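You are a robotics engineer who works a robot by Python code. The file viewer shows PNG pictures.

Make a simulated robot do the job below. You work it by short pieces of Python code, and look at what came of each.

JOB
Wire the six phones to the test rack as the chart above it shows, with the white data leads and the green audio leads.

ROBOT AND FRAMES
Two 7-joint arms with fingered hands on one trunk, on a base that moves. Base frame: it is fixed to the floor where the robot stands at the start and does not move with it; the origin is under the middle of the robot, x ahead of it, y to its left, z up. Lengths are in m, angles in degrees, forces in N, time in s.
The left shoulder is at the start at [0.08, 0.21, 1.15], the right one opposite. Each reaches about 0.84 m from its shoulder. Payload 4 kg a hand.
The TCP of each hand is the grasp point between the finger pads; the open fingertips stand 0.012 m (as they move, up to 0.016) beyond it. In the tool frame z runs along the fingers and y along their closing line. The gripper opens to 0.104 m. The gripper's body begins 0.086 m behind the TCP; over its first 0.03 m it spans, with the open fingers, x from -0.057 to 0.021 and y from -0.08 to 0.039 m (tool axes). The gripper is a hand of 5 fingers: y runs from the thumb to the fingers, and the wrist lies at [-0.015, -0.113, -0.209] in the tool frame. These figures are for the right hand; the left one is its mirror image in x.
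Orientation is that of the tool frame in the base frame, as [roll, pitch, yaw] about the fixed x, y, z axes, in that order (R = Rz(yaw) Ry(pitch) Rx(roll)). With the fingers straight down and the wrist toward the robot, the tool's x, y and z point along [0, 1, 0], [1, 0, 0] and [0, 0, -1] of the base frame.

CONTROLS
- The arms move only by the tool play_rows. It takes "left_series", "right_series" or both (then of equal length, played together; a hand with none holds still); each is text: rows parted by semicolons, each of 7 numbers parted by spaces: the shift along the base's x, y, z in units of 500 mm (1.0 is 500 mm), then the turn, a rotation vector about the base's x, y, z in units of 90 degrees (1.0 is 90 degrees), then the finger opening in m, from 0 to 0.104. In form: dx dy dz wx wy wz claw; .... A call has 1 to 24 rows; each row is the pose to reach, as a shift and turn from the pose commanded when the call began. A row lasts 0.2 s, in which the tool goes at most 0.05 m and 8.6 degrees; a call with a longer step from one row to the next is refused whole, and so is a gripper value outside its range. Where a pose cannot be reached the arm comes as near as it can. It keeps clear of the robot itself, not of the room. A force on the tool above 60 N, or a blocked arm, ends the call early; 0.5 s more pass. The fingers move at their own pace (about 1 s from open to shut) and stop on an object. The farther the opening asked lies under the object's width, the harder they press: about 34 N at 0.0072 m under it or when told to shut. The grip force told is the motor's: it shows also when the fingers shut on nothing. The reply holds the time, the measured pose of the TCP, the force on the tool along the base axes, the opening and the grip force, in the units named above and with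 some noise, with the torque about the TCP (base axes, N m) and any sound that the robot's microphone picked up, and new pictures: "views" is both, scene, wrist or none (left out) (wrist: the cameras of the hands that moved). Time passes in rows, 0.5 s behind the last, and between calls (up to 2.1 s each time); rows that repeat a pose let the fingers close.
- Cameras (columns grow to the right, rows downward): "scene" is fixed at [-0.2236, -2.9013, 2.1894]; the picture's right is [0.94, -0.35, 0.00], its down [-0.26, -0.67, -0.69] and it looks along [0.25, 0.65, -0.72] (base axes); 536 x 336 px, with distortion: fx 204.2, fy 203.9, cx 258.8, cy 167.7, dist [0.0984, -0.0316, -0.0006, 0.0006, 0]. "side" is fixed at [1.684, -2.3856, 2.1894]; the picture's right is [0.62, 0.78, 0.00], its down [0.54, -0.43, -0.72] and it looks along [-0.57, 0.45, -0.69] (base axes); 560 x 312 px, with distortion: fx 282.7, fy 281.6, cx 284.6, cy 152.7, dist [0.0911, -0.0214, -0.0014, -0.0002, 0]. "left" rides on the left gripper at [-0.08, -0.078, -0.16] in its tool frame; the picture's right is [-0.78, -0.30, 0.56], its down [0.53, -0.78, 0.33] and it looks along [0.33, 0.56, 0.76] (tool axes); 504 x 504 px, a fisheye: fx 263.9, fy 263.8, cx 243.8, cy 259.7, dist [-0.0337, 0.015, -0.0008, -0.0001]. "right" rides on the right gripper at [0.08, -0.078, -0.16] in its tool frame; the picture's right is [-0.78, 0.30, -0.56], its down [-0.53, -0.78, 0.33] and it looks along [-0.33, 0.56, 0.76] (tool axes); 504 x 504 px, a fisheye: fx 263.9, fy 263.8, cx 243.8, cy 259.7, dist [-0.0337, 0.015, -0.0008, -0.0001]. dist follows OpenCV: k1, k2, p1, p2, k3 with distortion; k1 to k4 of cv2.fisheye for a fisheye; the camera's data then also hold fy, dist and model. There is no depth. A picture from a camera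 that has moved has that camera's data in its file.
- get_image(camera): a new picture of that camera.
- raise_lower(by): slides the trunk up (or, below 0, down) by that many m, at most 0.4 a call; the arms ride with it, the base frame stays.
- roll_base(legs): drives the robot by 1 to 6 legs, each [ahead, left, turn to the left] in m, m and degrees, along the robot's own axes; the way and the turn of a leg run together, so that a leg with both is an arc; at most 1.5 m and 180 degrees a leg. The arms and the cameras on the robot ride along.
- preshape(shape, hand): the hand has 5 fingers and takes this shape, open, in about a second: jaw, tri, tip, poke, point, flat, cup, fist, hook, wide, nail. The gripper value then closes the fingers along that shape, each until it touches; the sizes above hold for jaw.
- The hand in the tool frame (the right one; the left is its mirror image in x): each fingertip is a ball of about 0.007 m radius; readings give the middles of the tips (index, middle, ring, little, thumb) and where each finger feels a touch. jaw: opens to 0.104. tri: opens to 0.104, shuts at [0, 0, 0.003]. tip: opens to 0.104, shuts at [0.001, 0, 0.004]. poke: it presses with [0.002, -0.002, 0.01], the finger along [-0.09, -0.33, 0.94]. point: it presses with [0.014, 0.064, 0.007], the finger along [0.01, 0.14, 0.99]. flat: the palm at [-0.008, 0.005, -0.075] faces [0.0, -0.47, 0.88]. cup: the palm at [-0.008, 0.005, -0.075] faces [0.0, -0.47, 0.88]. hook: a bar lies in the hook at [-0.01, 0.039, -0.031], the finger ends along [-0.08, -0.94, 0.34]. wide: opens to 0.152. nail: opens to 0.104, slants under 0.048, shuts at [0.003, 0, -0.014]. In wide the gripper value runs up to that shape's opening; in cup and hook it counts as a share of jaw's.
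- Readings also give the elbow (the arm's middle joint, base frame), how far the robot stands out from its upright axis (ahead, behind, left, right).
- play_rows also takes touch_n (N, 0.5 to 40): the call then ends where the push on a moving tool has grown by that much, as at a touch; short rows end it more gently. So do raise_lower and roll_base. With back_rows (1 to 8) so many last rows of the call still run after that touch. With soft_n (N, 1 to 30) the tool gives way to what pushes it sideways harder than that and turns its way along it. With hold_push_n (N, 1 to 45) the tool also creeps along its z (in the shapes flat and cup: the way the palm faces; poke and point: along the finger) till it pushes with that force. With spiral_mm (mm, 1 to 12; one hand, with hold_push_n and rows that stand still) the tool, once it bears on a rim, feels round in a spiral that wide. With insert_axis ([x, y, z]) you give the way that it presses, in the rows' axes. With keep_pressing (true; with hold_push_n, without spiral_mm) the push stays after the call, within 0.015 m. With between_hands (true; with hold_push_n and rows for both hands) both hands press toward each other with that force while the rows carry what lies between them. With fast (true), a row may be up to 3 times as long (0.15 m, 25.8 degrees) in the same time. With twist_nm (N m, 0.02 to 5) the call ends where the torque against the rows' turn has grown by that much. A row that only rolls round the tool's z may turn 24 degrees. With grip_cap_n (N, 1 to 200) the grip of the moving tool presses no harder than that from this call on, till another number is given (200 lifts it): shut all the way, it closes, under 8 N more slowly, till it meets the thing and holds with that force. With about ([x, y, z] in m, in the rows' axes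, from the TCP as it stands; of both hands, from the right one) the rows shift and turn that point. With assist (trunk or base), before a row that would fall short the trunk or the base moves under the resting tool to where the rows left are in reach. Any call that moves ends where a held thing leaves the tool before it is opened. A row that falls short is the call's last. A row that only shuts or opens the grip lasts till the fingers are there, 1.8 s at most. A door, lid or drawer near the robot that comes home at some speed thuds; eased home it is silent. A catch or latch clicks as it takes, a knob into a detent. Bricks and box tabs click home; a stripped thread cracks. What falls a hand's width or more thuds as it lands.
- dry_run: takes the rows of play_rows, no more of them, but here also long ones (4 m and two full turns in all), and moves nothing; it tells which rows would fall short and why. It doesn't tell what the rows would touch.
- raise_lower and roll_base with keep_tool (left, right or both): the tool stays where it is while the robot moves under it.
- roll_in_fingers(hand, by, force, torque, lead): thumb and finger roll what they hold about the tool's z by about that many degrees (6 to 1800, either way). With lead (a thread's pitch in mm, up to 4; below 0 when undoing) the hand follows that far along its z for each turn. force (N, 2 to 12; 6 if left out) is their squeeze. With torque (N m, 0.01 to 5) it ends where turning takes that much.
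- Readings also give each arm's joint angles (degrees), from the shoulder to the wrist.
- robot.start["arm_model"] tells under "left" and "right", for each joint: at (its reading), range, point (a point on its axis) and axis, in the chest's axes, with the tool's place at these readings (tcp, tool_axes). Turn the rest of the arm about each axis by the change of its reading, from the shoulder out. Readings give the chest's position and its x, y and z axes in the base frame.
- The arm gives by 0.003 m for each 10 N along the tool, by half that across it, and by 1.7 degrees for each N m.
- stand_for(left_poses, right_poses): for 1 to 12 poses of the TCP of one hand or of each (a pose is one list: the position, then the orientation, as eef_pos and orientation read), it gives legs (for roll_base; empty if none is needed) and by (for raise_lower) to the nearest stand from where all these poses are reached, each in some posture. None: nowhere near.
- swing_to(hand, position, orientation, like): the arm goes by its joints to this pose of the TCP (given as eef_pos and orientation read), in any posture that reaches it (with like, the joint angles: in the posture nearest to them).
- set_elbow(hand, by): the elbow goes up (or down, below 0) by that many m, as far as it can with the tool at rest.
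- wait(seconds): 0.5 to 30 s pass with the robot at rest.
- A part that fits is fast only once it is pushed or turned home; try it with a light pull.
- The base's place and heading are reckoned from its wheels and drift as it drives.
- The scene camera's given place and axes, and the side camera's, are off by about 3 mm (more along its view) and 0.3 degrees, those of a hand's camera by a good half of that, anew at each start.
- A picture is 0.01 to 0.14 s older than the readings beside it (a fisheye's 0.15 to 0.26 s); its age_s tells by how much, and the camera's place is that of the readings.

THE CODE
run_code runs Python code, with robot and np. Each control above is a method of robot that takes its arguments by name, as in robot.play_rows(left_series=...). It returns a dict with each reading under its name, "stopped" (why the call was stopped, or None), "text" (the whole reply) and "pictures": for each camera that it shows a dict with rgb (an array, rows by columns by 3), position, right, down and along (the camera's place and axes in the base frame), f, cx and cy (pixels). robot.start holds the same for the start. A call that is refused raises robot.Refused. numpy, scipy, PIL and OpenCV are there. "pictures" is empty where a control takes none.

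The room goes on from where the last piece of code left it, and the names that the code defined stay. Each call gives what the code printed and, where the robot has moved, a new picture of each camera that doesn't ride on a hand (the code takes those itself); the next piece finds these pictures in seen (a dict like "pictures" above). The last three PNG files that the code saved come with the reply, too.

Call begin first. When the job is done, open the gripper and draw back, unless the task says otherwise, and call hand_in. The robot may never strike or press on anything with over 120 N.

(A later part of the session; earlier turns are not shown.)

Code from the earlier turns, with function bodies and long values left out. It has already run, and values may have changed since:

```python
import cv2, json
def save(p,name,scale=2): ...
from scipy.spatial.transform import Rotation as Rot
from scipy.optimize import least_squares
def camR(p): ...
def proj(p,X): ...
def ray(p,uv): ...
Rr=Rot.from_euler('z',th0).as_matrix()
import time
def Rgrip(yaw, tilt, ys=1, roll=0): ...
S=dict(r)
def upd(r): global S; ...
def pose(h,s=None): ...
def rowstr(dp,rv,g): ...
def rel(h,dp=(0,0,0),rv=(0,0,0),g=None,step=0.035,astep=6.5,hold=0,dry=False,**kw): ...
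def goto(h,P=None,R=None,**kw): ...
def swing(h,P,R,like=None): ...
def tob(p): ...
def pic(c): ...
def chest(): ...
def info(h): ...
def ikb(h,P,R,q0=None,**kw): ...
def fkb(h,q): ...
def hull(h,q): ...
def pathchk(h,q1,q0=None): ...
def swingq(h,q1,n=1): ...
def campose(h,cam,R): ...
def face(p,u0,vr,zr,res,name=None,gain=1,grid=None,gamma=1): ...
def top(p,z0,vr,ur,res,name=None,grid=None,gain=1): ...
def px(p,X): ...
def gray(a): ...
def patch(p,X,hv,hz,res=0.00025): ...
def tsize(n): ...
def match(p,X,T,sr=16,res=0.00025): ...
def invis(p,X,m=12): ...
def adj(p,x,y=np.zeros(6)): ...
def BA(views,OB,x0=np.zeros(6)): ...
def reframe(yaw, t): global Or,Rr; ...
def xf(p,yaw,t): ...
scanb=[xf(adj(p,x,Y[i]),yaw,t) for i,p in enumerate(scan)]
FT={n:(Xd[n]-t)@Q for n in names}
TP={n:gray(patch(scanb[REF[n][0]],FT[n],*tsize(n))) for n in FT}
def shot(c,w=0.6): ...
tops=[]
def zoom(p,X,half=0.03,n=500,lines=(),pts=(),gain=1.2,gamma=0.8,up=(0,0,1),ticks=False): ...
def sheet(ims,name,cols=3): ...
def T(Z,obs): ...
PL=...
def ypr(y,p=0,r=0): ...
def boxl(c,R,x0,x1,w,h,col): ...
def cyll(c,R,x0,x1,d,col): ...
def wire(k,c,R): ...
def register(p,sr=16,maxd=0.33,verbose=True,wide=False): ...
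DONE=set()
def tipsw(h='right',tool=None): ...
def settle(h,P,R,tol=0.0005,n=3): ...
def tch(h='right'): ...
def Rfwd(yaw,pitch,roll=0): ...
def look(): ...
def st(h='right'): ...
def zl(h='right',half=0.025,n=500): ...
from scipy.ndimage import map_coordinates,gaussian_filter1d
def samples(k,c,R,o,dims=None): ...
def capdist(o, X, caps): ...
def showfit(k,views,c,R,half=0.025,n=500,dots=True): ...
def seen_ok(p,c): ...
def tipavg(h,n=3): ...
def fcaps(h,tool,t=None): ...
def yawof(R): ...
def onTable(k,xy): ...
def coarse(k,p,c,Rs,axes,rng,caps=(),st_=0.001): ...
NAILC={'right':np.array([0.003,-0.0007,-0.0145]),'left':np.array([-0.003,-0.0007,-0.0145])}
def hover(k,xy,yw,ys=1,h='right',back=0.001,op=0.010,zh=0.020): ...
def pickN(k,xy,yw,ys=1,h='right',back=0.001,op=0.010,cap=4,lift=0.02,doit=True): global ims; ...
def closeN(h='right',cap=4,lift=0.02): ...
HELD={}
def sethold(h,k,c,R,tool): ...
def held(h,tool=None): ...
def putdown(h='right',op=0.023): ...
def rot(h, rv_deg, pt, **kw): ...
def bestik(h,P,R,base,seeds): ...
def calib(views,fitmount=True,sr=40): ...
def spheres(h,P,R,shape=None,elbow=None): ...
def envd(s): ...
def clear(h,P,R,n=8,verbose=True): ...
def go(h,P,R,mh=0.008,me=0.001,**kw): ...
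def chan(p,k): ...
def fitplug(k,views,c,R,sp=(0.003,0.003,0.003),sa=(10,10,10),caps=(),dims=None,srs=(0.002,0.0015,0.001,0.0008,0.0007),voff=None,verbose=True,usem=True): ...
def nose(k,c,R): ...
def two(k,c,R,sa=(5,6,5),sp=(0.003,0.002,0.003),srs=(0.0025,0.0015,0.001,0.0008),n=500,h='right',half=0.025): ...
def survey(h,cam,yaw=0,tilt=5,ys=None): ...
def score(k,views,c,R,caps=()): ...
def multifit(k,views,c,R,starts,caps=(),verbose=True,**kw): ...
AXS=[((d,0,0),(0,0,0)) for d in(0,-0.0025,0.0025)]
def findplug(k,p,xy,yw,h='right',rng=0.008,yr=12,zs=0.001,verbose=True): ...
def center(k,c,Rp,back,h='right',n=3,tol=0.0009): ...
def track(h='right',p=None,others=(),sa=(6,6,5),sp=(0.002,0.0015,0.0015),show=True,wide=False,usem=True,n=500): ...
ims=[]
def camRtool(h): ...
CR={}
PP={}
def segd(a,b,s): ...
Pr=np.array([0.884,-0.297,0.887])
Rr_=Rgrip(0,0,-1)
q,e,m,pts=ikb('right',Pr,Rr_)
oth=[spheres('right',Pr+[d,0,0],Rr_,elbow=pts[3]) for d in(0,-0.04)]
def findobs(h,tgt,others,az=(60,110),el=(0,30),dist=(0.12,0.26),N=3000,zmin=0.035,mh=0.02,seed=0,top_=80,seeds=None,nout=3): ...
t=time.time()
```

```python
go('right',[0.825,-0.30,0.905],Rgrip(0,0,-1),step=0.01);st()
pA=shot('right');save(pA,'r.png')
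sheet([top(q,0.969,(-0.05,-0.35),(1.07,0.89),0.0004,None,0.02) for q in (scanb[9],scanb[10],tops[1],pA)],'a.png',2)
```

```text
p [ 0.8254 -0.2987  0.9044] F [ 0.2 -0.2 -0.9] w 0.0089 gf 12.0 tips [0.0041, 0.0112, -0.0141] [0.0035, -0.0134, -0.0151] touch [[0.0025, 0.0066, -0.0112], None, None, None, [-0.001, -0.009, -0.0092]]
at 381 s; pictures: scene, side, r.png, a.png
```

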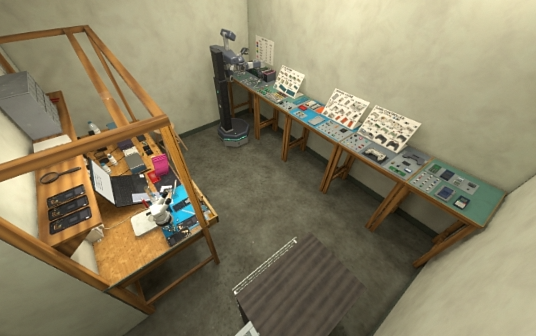

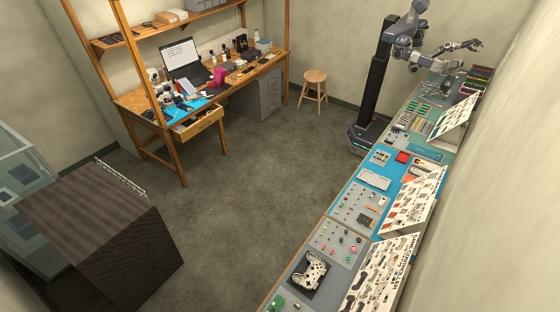

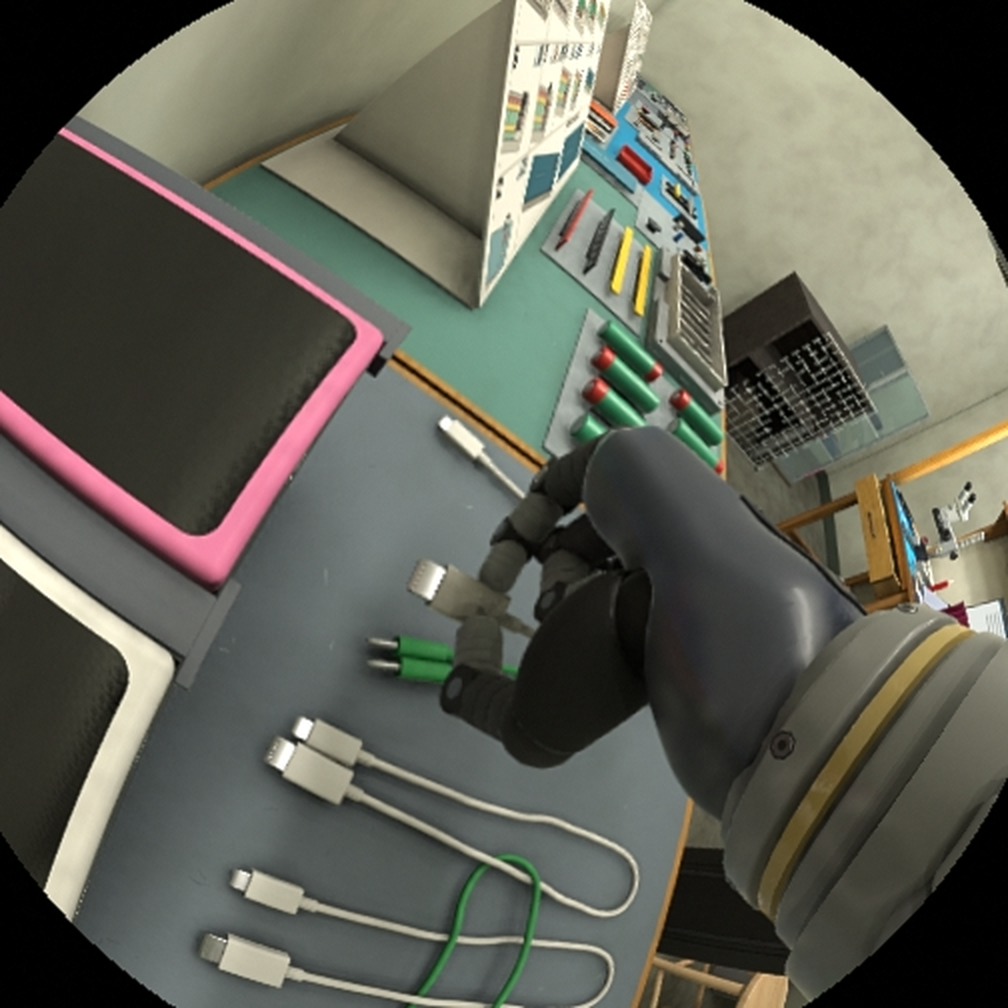

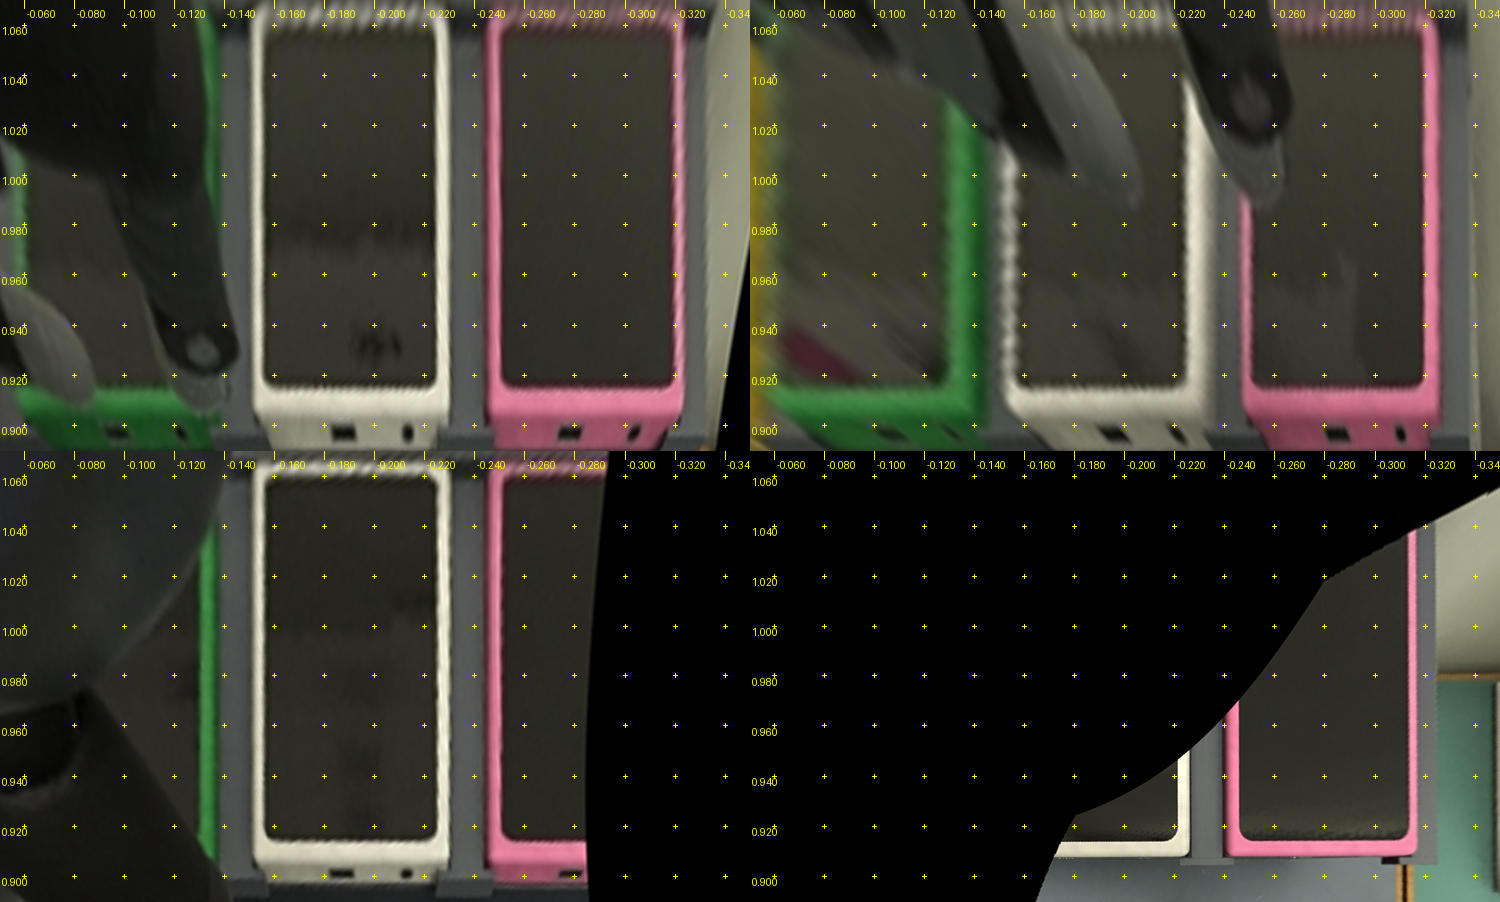

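```python
PH={n:FT[n+'C'][1]-0.004 for n in('red','blue','yellow','green','white','pink')}
SG=dict(hw=0.0345,uf=0.9148,z=0.969,dv=0.0)
def scrpts(sg):
    X=[];N=[];T=[]
    for n,v in PH.items():
        v=v+sg['dv'];z=sg['z']+(FT[n+'C'][2]-0.9619)
        for t in np.linspace(-0.027,0.027,10): X.append([sg['uf'],v+t,z]);N.append([-1,0,0])
        for s in(-1,1):
            for u in np.linspace(0.923,1.03,12): X.append([u,v+s*sg['hw'],z]);N.append([0,s,0])
    return np.array(X,float),np.array(N,float)
def scredges(p,sr,sg=None):
    X,N=scrpts(sg or SG);o=np.array(p['position']);V=X-o;D=np.linalg.norm(V,axis=1);uv=proj(p,X)
    ok=(np.hypot(uv[:,0]-p['cx'],uv[:,1]-p['cy'])<275)&(uv.min(1)>6)&(uv.max(1)<497)&(D<0.25)&(-V[:,2]/D>0.3)
    if 'tool' in p and p.get('cam'):
        s=spheres(p['cam'],*p['tool'])[:-5];Vn=V/D[:,None];C=s[:,:3]-o;t=np.clip(Vn@C.T,0,D[:,None]);ok&=((np.linalg.norm(C[None]-Vn[:,None]*t[...,None],axis=2)-s[:,3])>0.002).all(1)
    X,N=X[ok],N[ok]
    if len(X)==0: return X,N,X,np.zeros(0)
    ts=np.arange(-sr-0.001,sr+0.00101,0.0001);uv=proj(p,X[:,None]+N[:,None]*ts[None,:,None]).astype(np.float32)
    I=cv2.remap(p['rgb'].max(2).astype(np.float32),uv[...,0],uv[...,1],cv2.INTER_CUBIC);G=gaussian_filter1d(I,3,axis=1,order=1,mode='nearest')[:,10:-10]*10
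    G=G*(I[:,:-20]<95);j=G.argmax(1);g=G.max(1);ok=(g>18)&(j>0)&(j<G.shape[1]-1)
    Y=X+N*ts[10:-10][j][:,None];return X[ok],N[ok],proj(p,Y[ok]),g[ok]
def edgeres(q,X,N,U):
    if len(X)==0: return np.zeros(0)
    T=np.cross(N,[0,0,1]);a=proj(q,X);t=proj(q,X+T*0.001)-a;t/=np.linalg.norm(t,axis=1)[:,None];return (a-U)[:,0]*t[:,1]-(a-U)[:,1]*t[:,0]
regv=[q for q in scanb[5:]]+[register(q,verbose=False) for q in tops]
for it in range(3):
    E=[(q,)+scredges(q,0.002) for q in regv]
    def f(z):
        o=[]
        for q,X,N,U,g in E:
            if len(X): o.append(edgeres(q,X+np.abs(N[:,[0]])*[z[0],0,0]+N*[0,z[1],0]+[0,z[2],z[3]],N,U))
        return np.concatenate(o)/0.2
    s=least_squares(f,np.zeros(4),loss='cauchy',x_scale=0.001);SG['uf']+=s.x[0];SG['hw']+=s.x[1];SG['dv']+=s.x[2];SG['z']+=s.x[3];print(SG,len(s.fun),np.median(np.abs(s.fun))*0.2)
OFF={'left':np.zeros(3),'right':np.zeros(3)}
def register(p,sr=16,maxd=0.33,verbose=True,wide=False):
    h=p.get('cam','right');y=np.zeros(6);y[:3]=OFF[h];y0=y.copy();nf=ne=0
    for it,(sr_,se) in enumerate([(max(sr,24),0.006),(10,0.002),(8,0.001)]):
        q=adj(p,np.zeros(6),y);ob=[]
        for n in FT:
            if not invis(q,FT[n]) or np.linalg.norm(FT[n]-q['position'])>maxd or (0.908-q['position'][0])/np.linalg.norm(FT[n]-q['position'])<0.25: continue
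            if n[0]!='L' and (it==0 or n in DONE or n[-1] not in 'CJ' or len(n)<2): continue
            uv,c=match(q,FT[n],TP[n],sr_)
            if c>0.82: ob.append((n,uv))
        Xs=np.array([FT[n] for n,_ in ob]).reshape(-1,3);U=np.array([u for _,u in ob]).reshape(-1,2);X,N,UE,g=scredges(q,se)
        nf,ne=len(ob),len(X)
        if nf<2 and ne<12:
            if verbose: print('register: too few',nf,ne)
            q=adj(p,np.zeros(6),y0);y=y0;nf=ne=0;break
        sp,sa=(0.02,0.02) if wide else (0.002,0.002)
        def f(y):
            q=adj(p,np.zeros(6),y);return np.r_[((proj(q,Xs)-U)/0.15).ravel() if nf else [],edgeres(q,X,N,UE)/(0.6 if it else 2.0),(y[:3]-y0[:3])/sp,y[3:]/sa]
        s=least_squares(f,y,loss='soft_l1' if it==0 else 'cauchy',x_scale=0.001);y=s.x
    q=adj(p,np.zeros(6),y);Q=Rot.from_rotvec(y[3:]).as_matrix();P,R=p['tool'];q['tool']=(q['position']+Q@(P-p['position']),Q@R);q['raw']=p['tool'];q['y']=y;q['ok']=nf+ne>0
    if q['ok']:
        OFF[h]=0.5*OFF[h]+0.5*y[:3]
        if verbose: print('reg',h,nf,ne,'dTCP mm',((q['tool'][0]-P)*1e3).round(1),'drot',np.degrees(y[3:]).round(2),'med',np.median(np.abs(s.fun[:-6])).round(2))
    return q
for i in range(2): q=register(shot('right'))
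top(q,SG['z'],(-0.15,-0.35),(1.0,0.89),0.0002,'a.png',0.02);print(PH,SG)
```

```text
{'hw': np.float64(0.03496512162923351), 'uf': np.float64(0.9144644711155543), 'z': np.float64(0.9690194447902112), 'dv': np.float64(2.457251714847744e-05)} 65 0.12647699985763525
{'hw': np.float64(0.03495821832363525), 'uf': np.float64(0.914378097708138), 'z': np.float64(0.9690487060924702), 'dv': np.float64(2.3145021954287153e-05)} 65 0.12278055316269885
{'hw': np.float64(0.03496727923823094), 'uf': np.float64(0.9142779729157009), 'z': np.float64(0.9690807856346643), 'dv': np.float64(2.4593797434574912e-05)} 65 0.1271503850808076
reg right 0 35 dTCP mm [-0.5 -3.4  3. ] drot [-0.   -0.01 -0.22] med 0.09
reg right 0 35 dTCP mm [-0.5 -3.3  2.9] drot [-0.   -0.01 -0.22] med 0.06
{'red': np.float64(0.19111232620368507), 'blue': np.float64(0.09589762080248235), 'yellow': np.float64(0.00046822074494960644), 'green': np.float64(-0.0947121233649629), 'white': np.float64(-0.1897311397378632), 'pink': np.float64(-0.2848462428379918)} {'hw': np.float64(0.03496727923823094), 'uf': np.float64(0.9142779729157009), 'z': np.float64(0.9690807856346643), 'dv': np.float64(2.4593797434574912e-05)}
at 384 s; pictures: scene, side, a.png
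```

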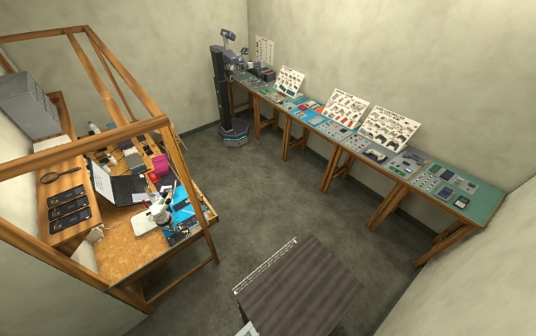

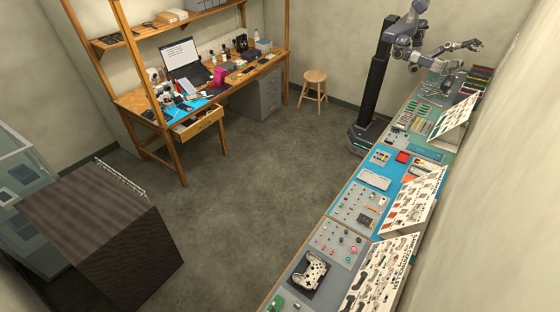

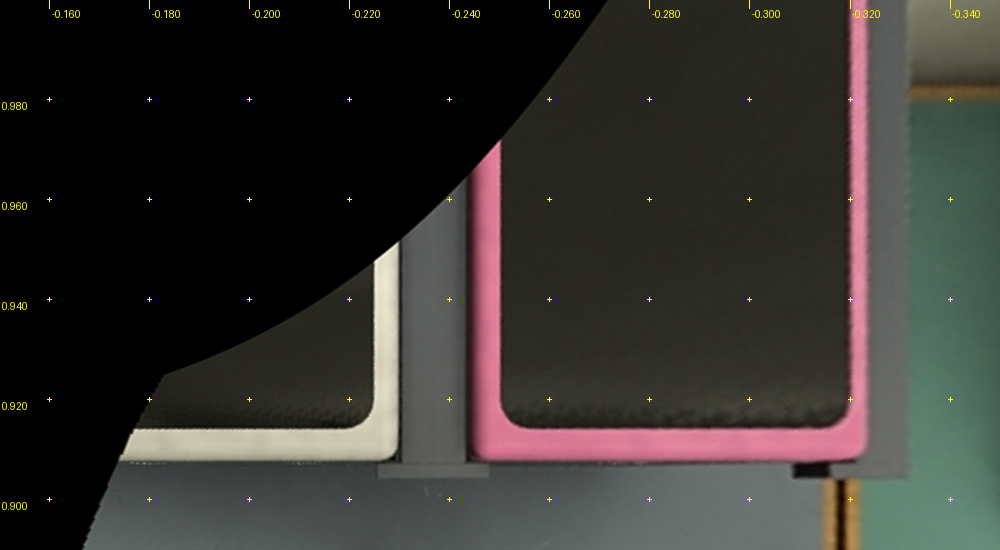

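```python
RL=Rgrip(8,92,-1);PLp=campose('left',[0.805,-0.03,0.945],RL);print(PLp)
go('left',[0.93,-0.02,1.09],Rgrip(8,85,-1));go('left',PLp,RL);info('left')
pL=register(shot('left'));p=register(shot('right'));save(pL,'l.png')
c=p['tool'][0]+p['tool'][1]@[0.0094,-0.0015,-0.0105]
sheet([zoom(q,c,0.025,700,lines=wire('A',c,ypr(0,-5,-10)),gain=1.6) for q in(pL,p)]+[zoom(q,c,0.025,700,gain=1.6) for q in(pL,p)],'a.png',2)
```

```text
[ 0.9714 -0.0854  1.0305]
goto err [ 0.0036 -0.0008 -0.0017]
left p [ 0.9751 -0.0861  1.0289] z [0.989 0.146 0.033] y [ 0.146 -0.989 -0.001] q [5.4, 15.4, -7.7, 96.3, 55.6, -31.2, -139.5] elb [0.48 0.01 0.91] F [-0.4  0.1  0.3] w 0.0217 gf 0.0
reg left 12 0 dTCP mm [ 0.1 -1.  -0.9] drot [-0.09 -0.    0.03] med 0.33
reg right 0 35 dTCP mm [-0.4 -3.4  3. ] drot [-0.01 -0.01 -0.22] med 0.01
at 389 s; pictures: scene, side, l.png, a.png
```

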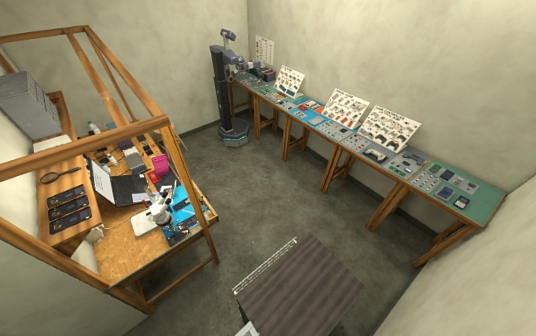

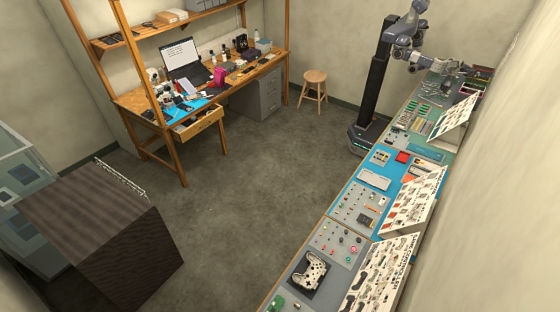

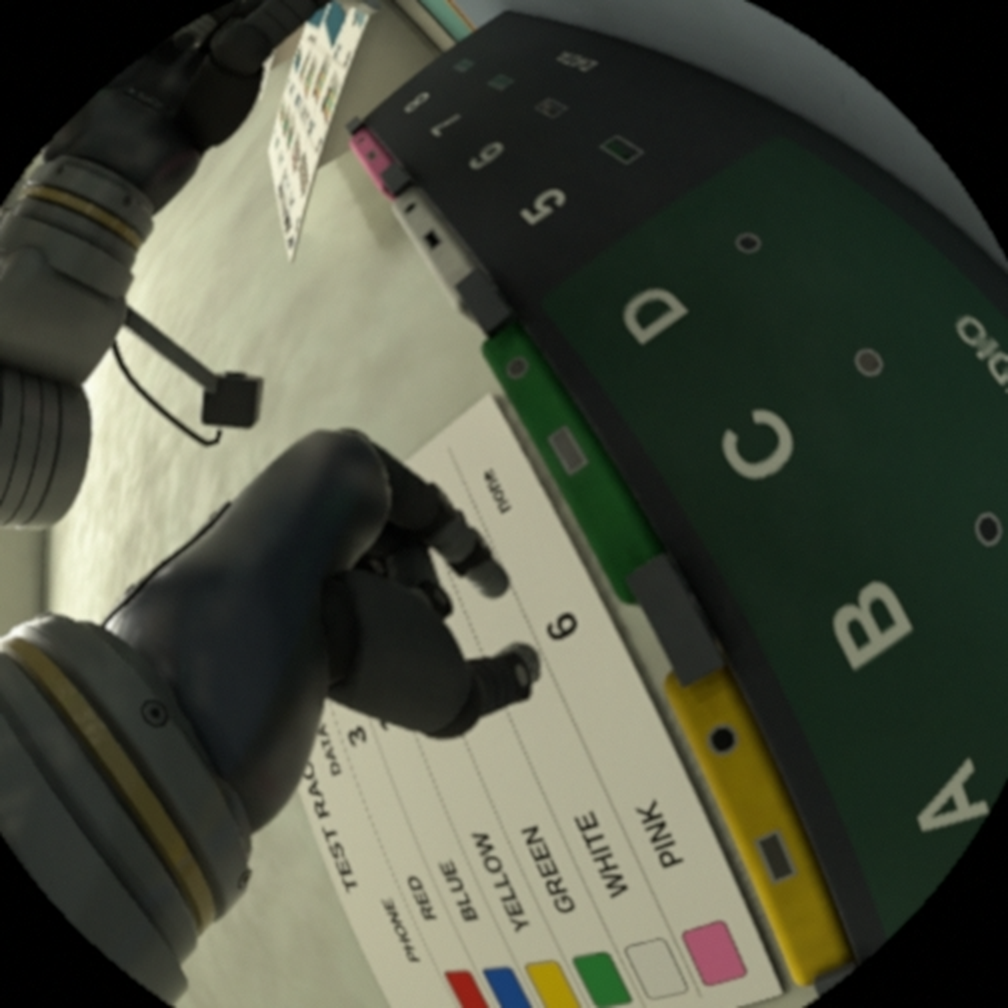

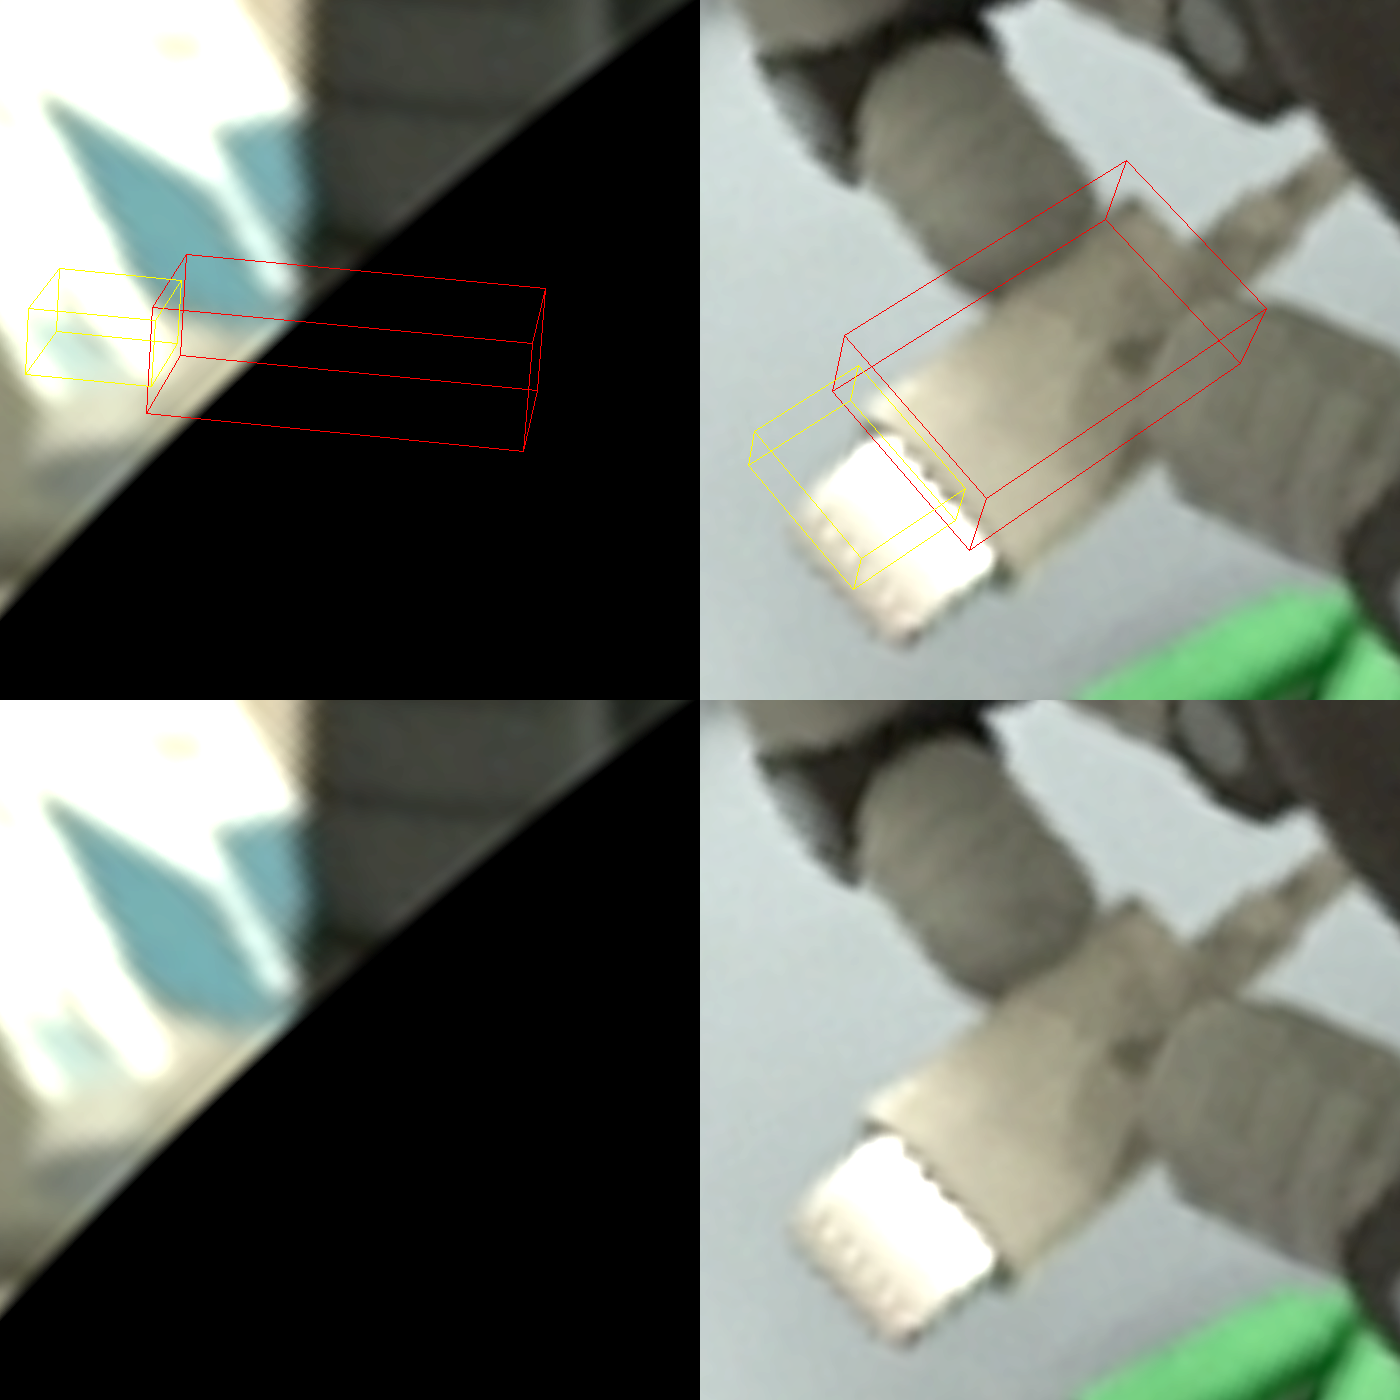

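```python
p['abs']=True;caps=fcaps('right',p['tool'])
stt=[((0,0,0),(a,b,r_)) for a,b,r_ in[(10,0,0),(0,15,0),(8,8,0),(12,-5,-5),(5,20,5)]]
for s_ in stt:
    c1=p['tool'][0]+p['tool'][1]@[0.0094,-0.003,-0.009];c1,R1=multifit('A',[p],c1,ypr(0,0,-10),[s_],caps,sp=(0.002,0.002,0.002),sa=(8,10,8),srs=(0.002,0.0015,0.001,0.0008))
c1,R1=multifit('A',[p],p['tool'][0]+p['tool'][1]@[0.0094,-0.003,-0.009],ypr(0,0,-10),stt,caps,sp=(0.002,0.002,0.002),sa=(8,10,8),srs=(0.002,0.0015,0.001,0.0008));sethold('right','A',c1,R1,p['tool']);ims=showfit('A',[p],c1,R1)
RL=Rgrip(0,85,-1);PLp=campose('left',[0.80,-0.01,0.955],RL);go('left',PLp,RL)
go('right',[0.85,-0.296,0.89],Rgrip(0,0,-1),step=0.01);st()
pL=register(shot('left'));p=register(shot('right'));save(pL,'l.png');save(p,'r.png')
c,R=held('right',p['tool']);ims+=[zoom(q,c,0.025,500,lines=wire('A',c,R),gain=1.6) for q in(pL,p)]
sheet(ims,'a.png')
```

```text
fit A c [ 0.8329 -0.2989  0.9151] ypr [ -0.8   9.3 -17.5] score 16.5 inl 48 / 73
fit A c [ 0.8333 -0.2986  0.9155] ypr [ -4.8  16.5 -17.3] score 16.8 inl 54 / 74
fit A c [ 0.8329 -0.2989  0.915 ] ypr [ -2.9  13.4 -15.9] score 17.0 inl 51 / 73
fit A c [ 0.8331 -0.2991  0.9147] ypr [  7.1  -6.3 -19.6] score 16.1 inl 49 / 73
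fit A c [ 0.8332 -0.2987  0.9153] ypr [ -5.   17.  -16.3] score 16.5 inl 54 / 74
fit A c [ 0.8329 -0.2989  0.915 ] ypr [ -2.9  13.4 -15.9] score 17.0 inl 51 / 73
goto err [ 0.0011 -0.0027  0.0032]
  p [ 0.8511 -0.2987  0.8932] F [1.  0.4 0.2] w 0.009 gf 12.0 tips [0.0041, 0.0112, -0.0141] [0.0035, -0.0134, -0.0151] touch [[0.002, 0.0057, -0.0109], None, None, None, [0.0008, -0.0088, -0.0088]]
reg left 10 0 dTCP mm [ 0.5 -0.6 -0.6] drot [-0.05  0.01  0.05] med 0.32
reg right 0 38 dTCP mm [ 0.9 -2.8  0.5] drot [ 0.01  0.01 -0.19] med 0.08
at 392 s; pictures: scene, side, l.png, r.png, a.png
```

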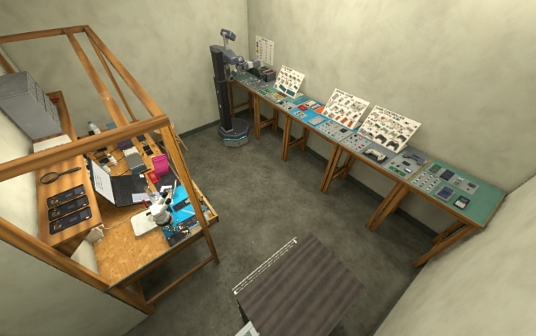

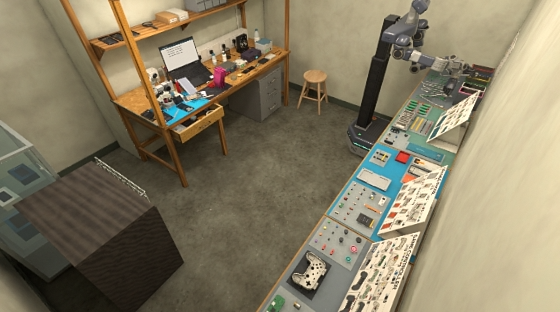

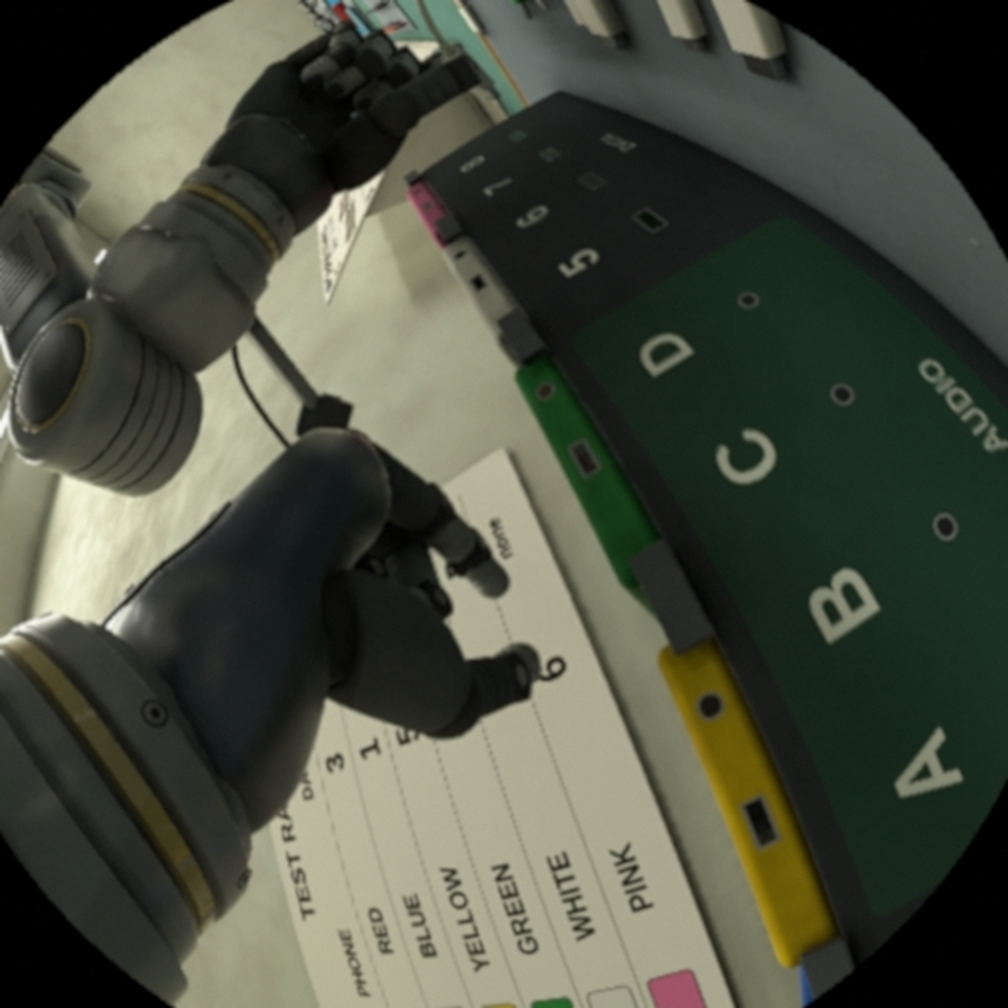

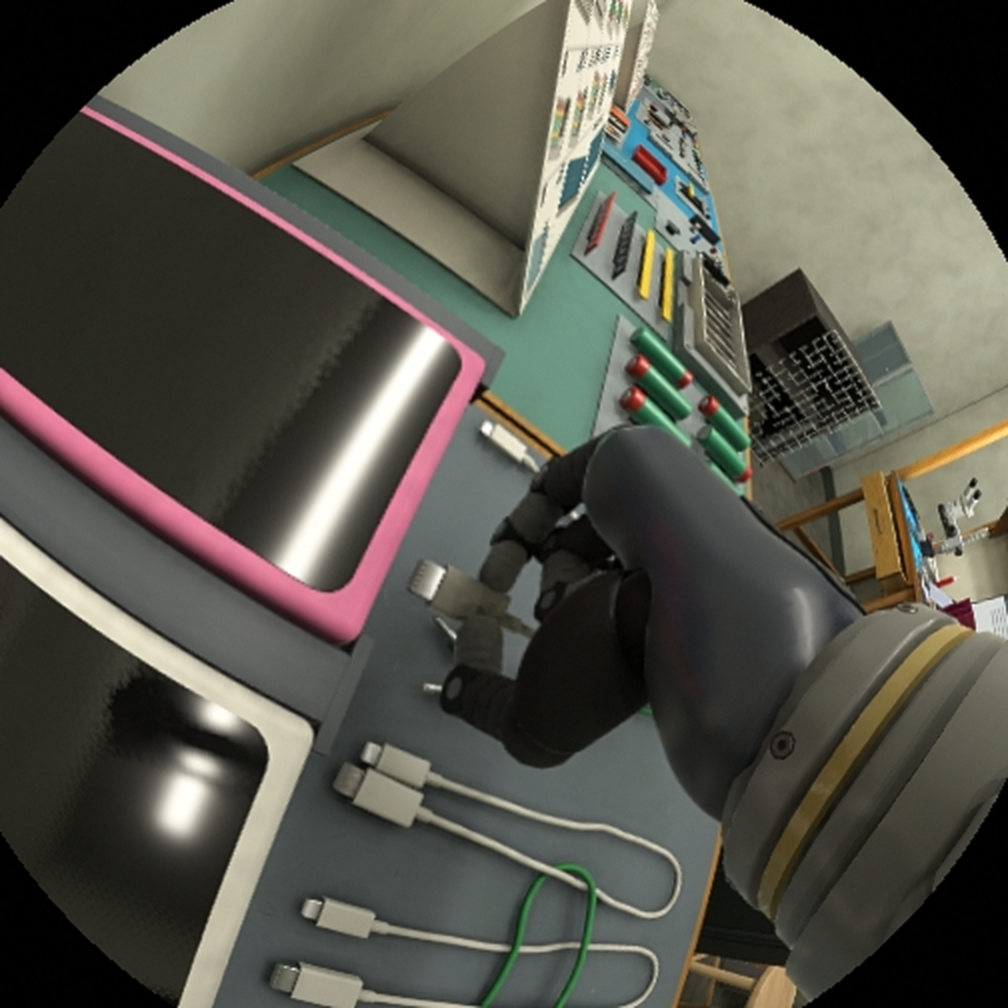

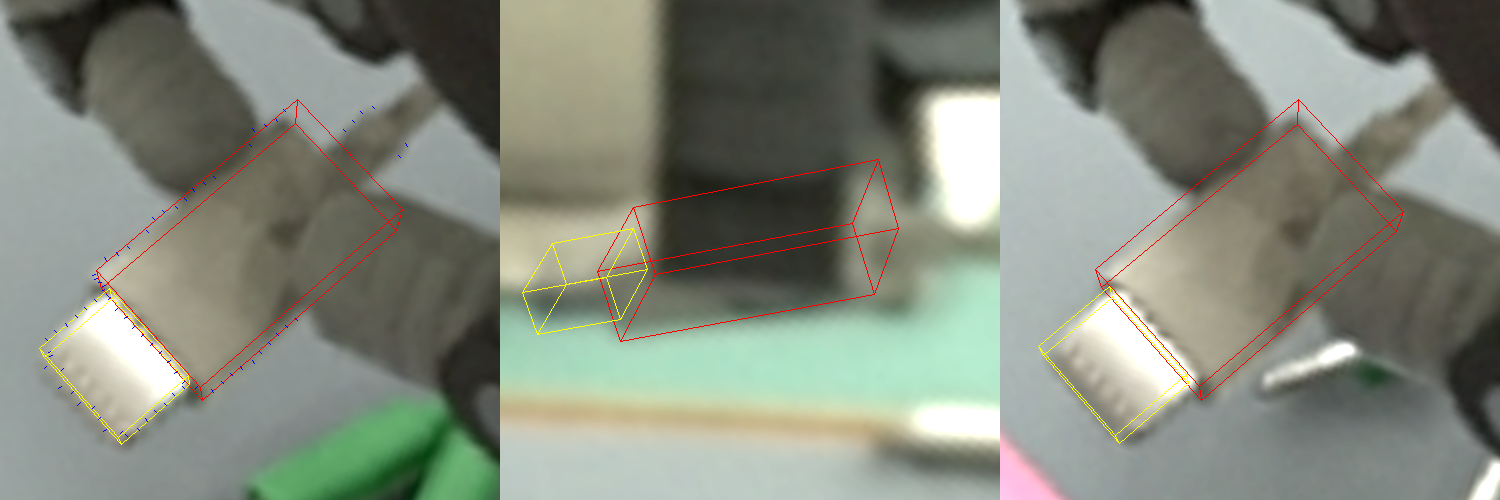

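```python
def two(k,c,R,h='right',sa=(5,5,5),sp=(0.002,0.002,0.002),starts=None,n=500,half=0.025,vs=None):
    oh='left' if h=='right' else 'right'
    if vs is None: vs=[register(shot(h,0.5),verbose=False),register(shot(oh,0.5),verbose=False)]
    for q in vs: q['abs']=True
    if c is None: c,R=held(h,vs[0]['tool'])
    P,Rt=vs[0]['tool'];caps=fcaps(h,vs[0]['tool']);sx=1 if h=='right' else -1
    if S[h+'_shape']=='nail': caps=caps+[(P+Rt@[0.003*sx,-0.036,-0.017],P+Rt@[0.003*sx,-0.045,-0.05],0.009),(P+Rt@[0.003*sx,0.03,-0.016],P+Rt@[0.004*sx,0.046,-0.035],0.009)]
    c,R=multifit(k,vs,c,R,starts or [((0,0,0),(0,0,0))],caps,sp=sp,sa=sa,voff=[1e-5]+[0.0005]*(len(vs)-1),srs=(0.002,0.0013,0.001,0.0008))
    print('   nose',nose(k,c,R),'in tool',((c-P)@Rt*1e3).round(1));ims.extend(showfit(k,vs,c,R,n=n,half=half));sethold(h,k,c,R,vs[0]['tool']);two.vs=vs;return c,R
ims=[];c,R=two('A',c+[0,0,0.001],ypr(5,-3,-18),vs=[p,pL],sa=(4,3,4))
rv=Rot.from_matrix(R.T).as_rotvec(degrees=True);print(rv)
rot('right',rv,c-(p['tool'][0]-p['raw'][0]),hold=1);info('right');st()
c,R=two('A',None,None,sa=(4,3,4));sheet(ims,'a.png',2)
```

```text
fit A c [ 0.8589 -0.2974  0.9021] ypr [  4.   -1.4 -20.5] score 26.9 inl 90 / 114
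   nose [ 0.8811 -0.2958  0.9026] in tool [ 7.1 -4.2 -8.3]
[20.3943  2.1061 -3.7533]
right p [ 0.8496 -0.294   0.891 ] z [-0.019  0.347 -0.938] y [-0.074 -0.936 -0.345] q [14.4, 86.1, -100.4, 70.1, 83.1, -94.4, 148.6] elb [ 0.69 -0.51  1.19] F [0.  0.  0.6] w 0.009 gf 12.0
  p [ 0.8496 -0.294   0.891 ] F [0.  0.  0.6] w 0.009 gf 12.0 tips [0.0041, 0.0112, -0.0141] [0.0035, -0.0134, -0.0151] touch [[0.0024, 0.0054, -0.0123], None, None, None, [0.0021, -0.0083, -0.0092]]
fit A c [ 0.8586 -0.2979  0.9005] ypr [ 1.3 -4.5  2.7] score 30.7 inl 80 / 109
   nose [ 0.8808 -0.2974  0.9022] in tool [ 7.6 -1.1 -7.6]
at 394 s; pictures: scene, side, a.png
```

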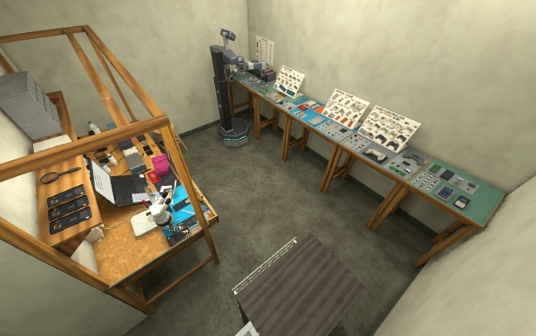

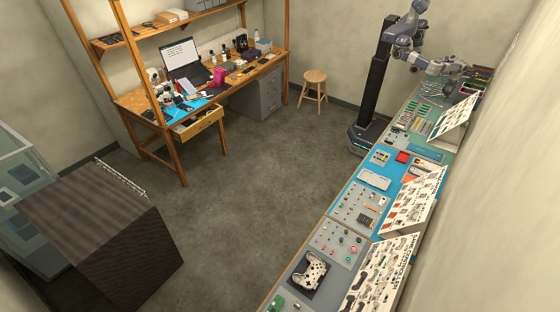

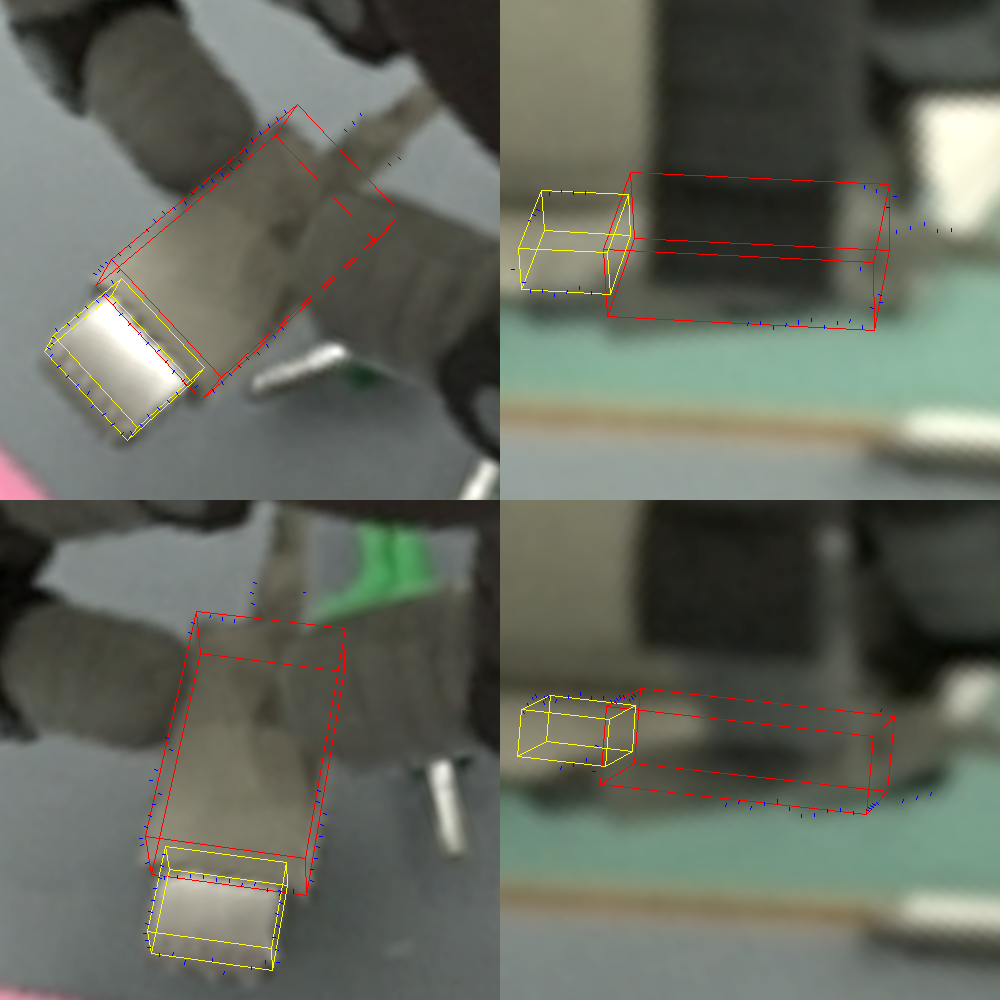

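```python
ims=[];c,R=two('A',c+[0,0,-0.002],ypr(-2,7,2),vs=two.vs,sa=(3,2,3),sp=(0.002,0.002,0.001))
def align(h,sock,gap,rotate=True,off=(0,0),n=2,tol=0.0004,verbose=True):
    k=HELD[h][0];tgt=FT[sock]+[-gap,off[0],off[1]]
    for i in range(n+1):
        p=register(shot(h,0.5),verbose=False);c,R=held(h,p['tool']);N=nose(k,c,R);e=tgt-N
        if k=='J': ax=np.cross(R[:,0],[1,0,0]);rv=ax/max(np.linalg.norm(ax),1e-9)*np.arcsin(min(1,np.linalg.norm(ax)))
        else: rv=Rot.from_matrix(R.T).as_rotvec()
        if not rotate: rv=rv*0
        if verbose: print('  align err mm',(e*1e3).round(1),'rot',np.degrees(rv).round(1),'' if p['ok'] else 'NOREG')
        if i==n or (np.abs(e[1:]).max()<tol and abs(e[0])<0.002 and np.degrees(np.linalg.norm(rv))<1): break
        r=rel(h,e,rv,step=0.008,astep=4,hold=1,about=(Rr@(N-p['tool'][0])).tolist())
        if r['stopped']: break
    return p
def peek(h='right',n=500,half=0.03):
    oh='left' if h=='right' else 'right';vs=[register(shot(h,0.5),verbose=False),register(shot(oh,0.5),verbose=False)];k=HELD[h][0];c,R=held(h,vs[0]['tool']);print('  nose by hand pose',nose(k,c,R),'rpy',Rot.from_matrix(R).as_euler('ZYX',degrees=True).round(1))
    ims.extend([zoom(q,c+R[:,0]*0.008,half,n,lines=wire(k,c,R),gain=1.7) for q in vs]);peek.vs=vs;return vs
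align('right','8',0.006,n=3);peek()
r=rel('right',[0.012,0,0],step=0.001,touch_n=2.5);st();peek();sheet(ims,'a.png',2)
```

```text
fit A c [ 0.8572 -0.2982  0.8981] ypr [0.1 6.2 8.2] score 33.6 inl 104 / 143
   nose [ 0.8794 -0.2981  0.8957] in tool [ 6.3  0.  -5.4]
  align err mm [22.4  1.6  2. ] rot [-8.1 -6.3  0.4] 
  align err mm [-0.2  0.2  2.5] rot [-0.4 -0.   0.1] 
  align err mm [ 1.6  1.1 -0.5] rot [-0.4 -0.   0.1] 
  align err mm [-1.8 -0.6  0.5] rot [0.4 0.1 0.2] 
  nose by hand pose [ 0.9037 -0.2964  0.8972] rpy [-0.2 -0.1 -0.4]
STOPPED: stopped in row 7 (right hand): the force on the tool changed by as much as was asked; the commanded pose now lies on the row's line, as far along as the tool got
  p [ 0.8772 -0.2932  0.8913] F [-0.5  0.2  0.2] w 0.0083 gf 11.8 tips [0.003, 0.011, -0.0128] [0.0035, -0.0134, -0.0151] touch [[0.0027, 0.006, -0.0109], None, None, None, [0.0031, -0.0087, -0.0091]]
  nose by hand pose [ 0.9061 -0.2962  0.8978] rpy [-0.1 -0.1 -0.4]
at 403 s; pictures: scene, side, a.png
```

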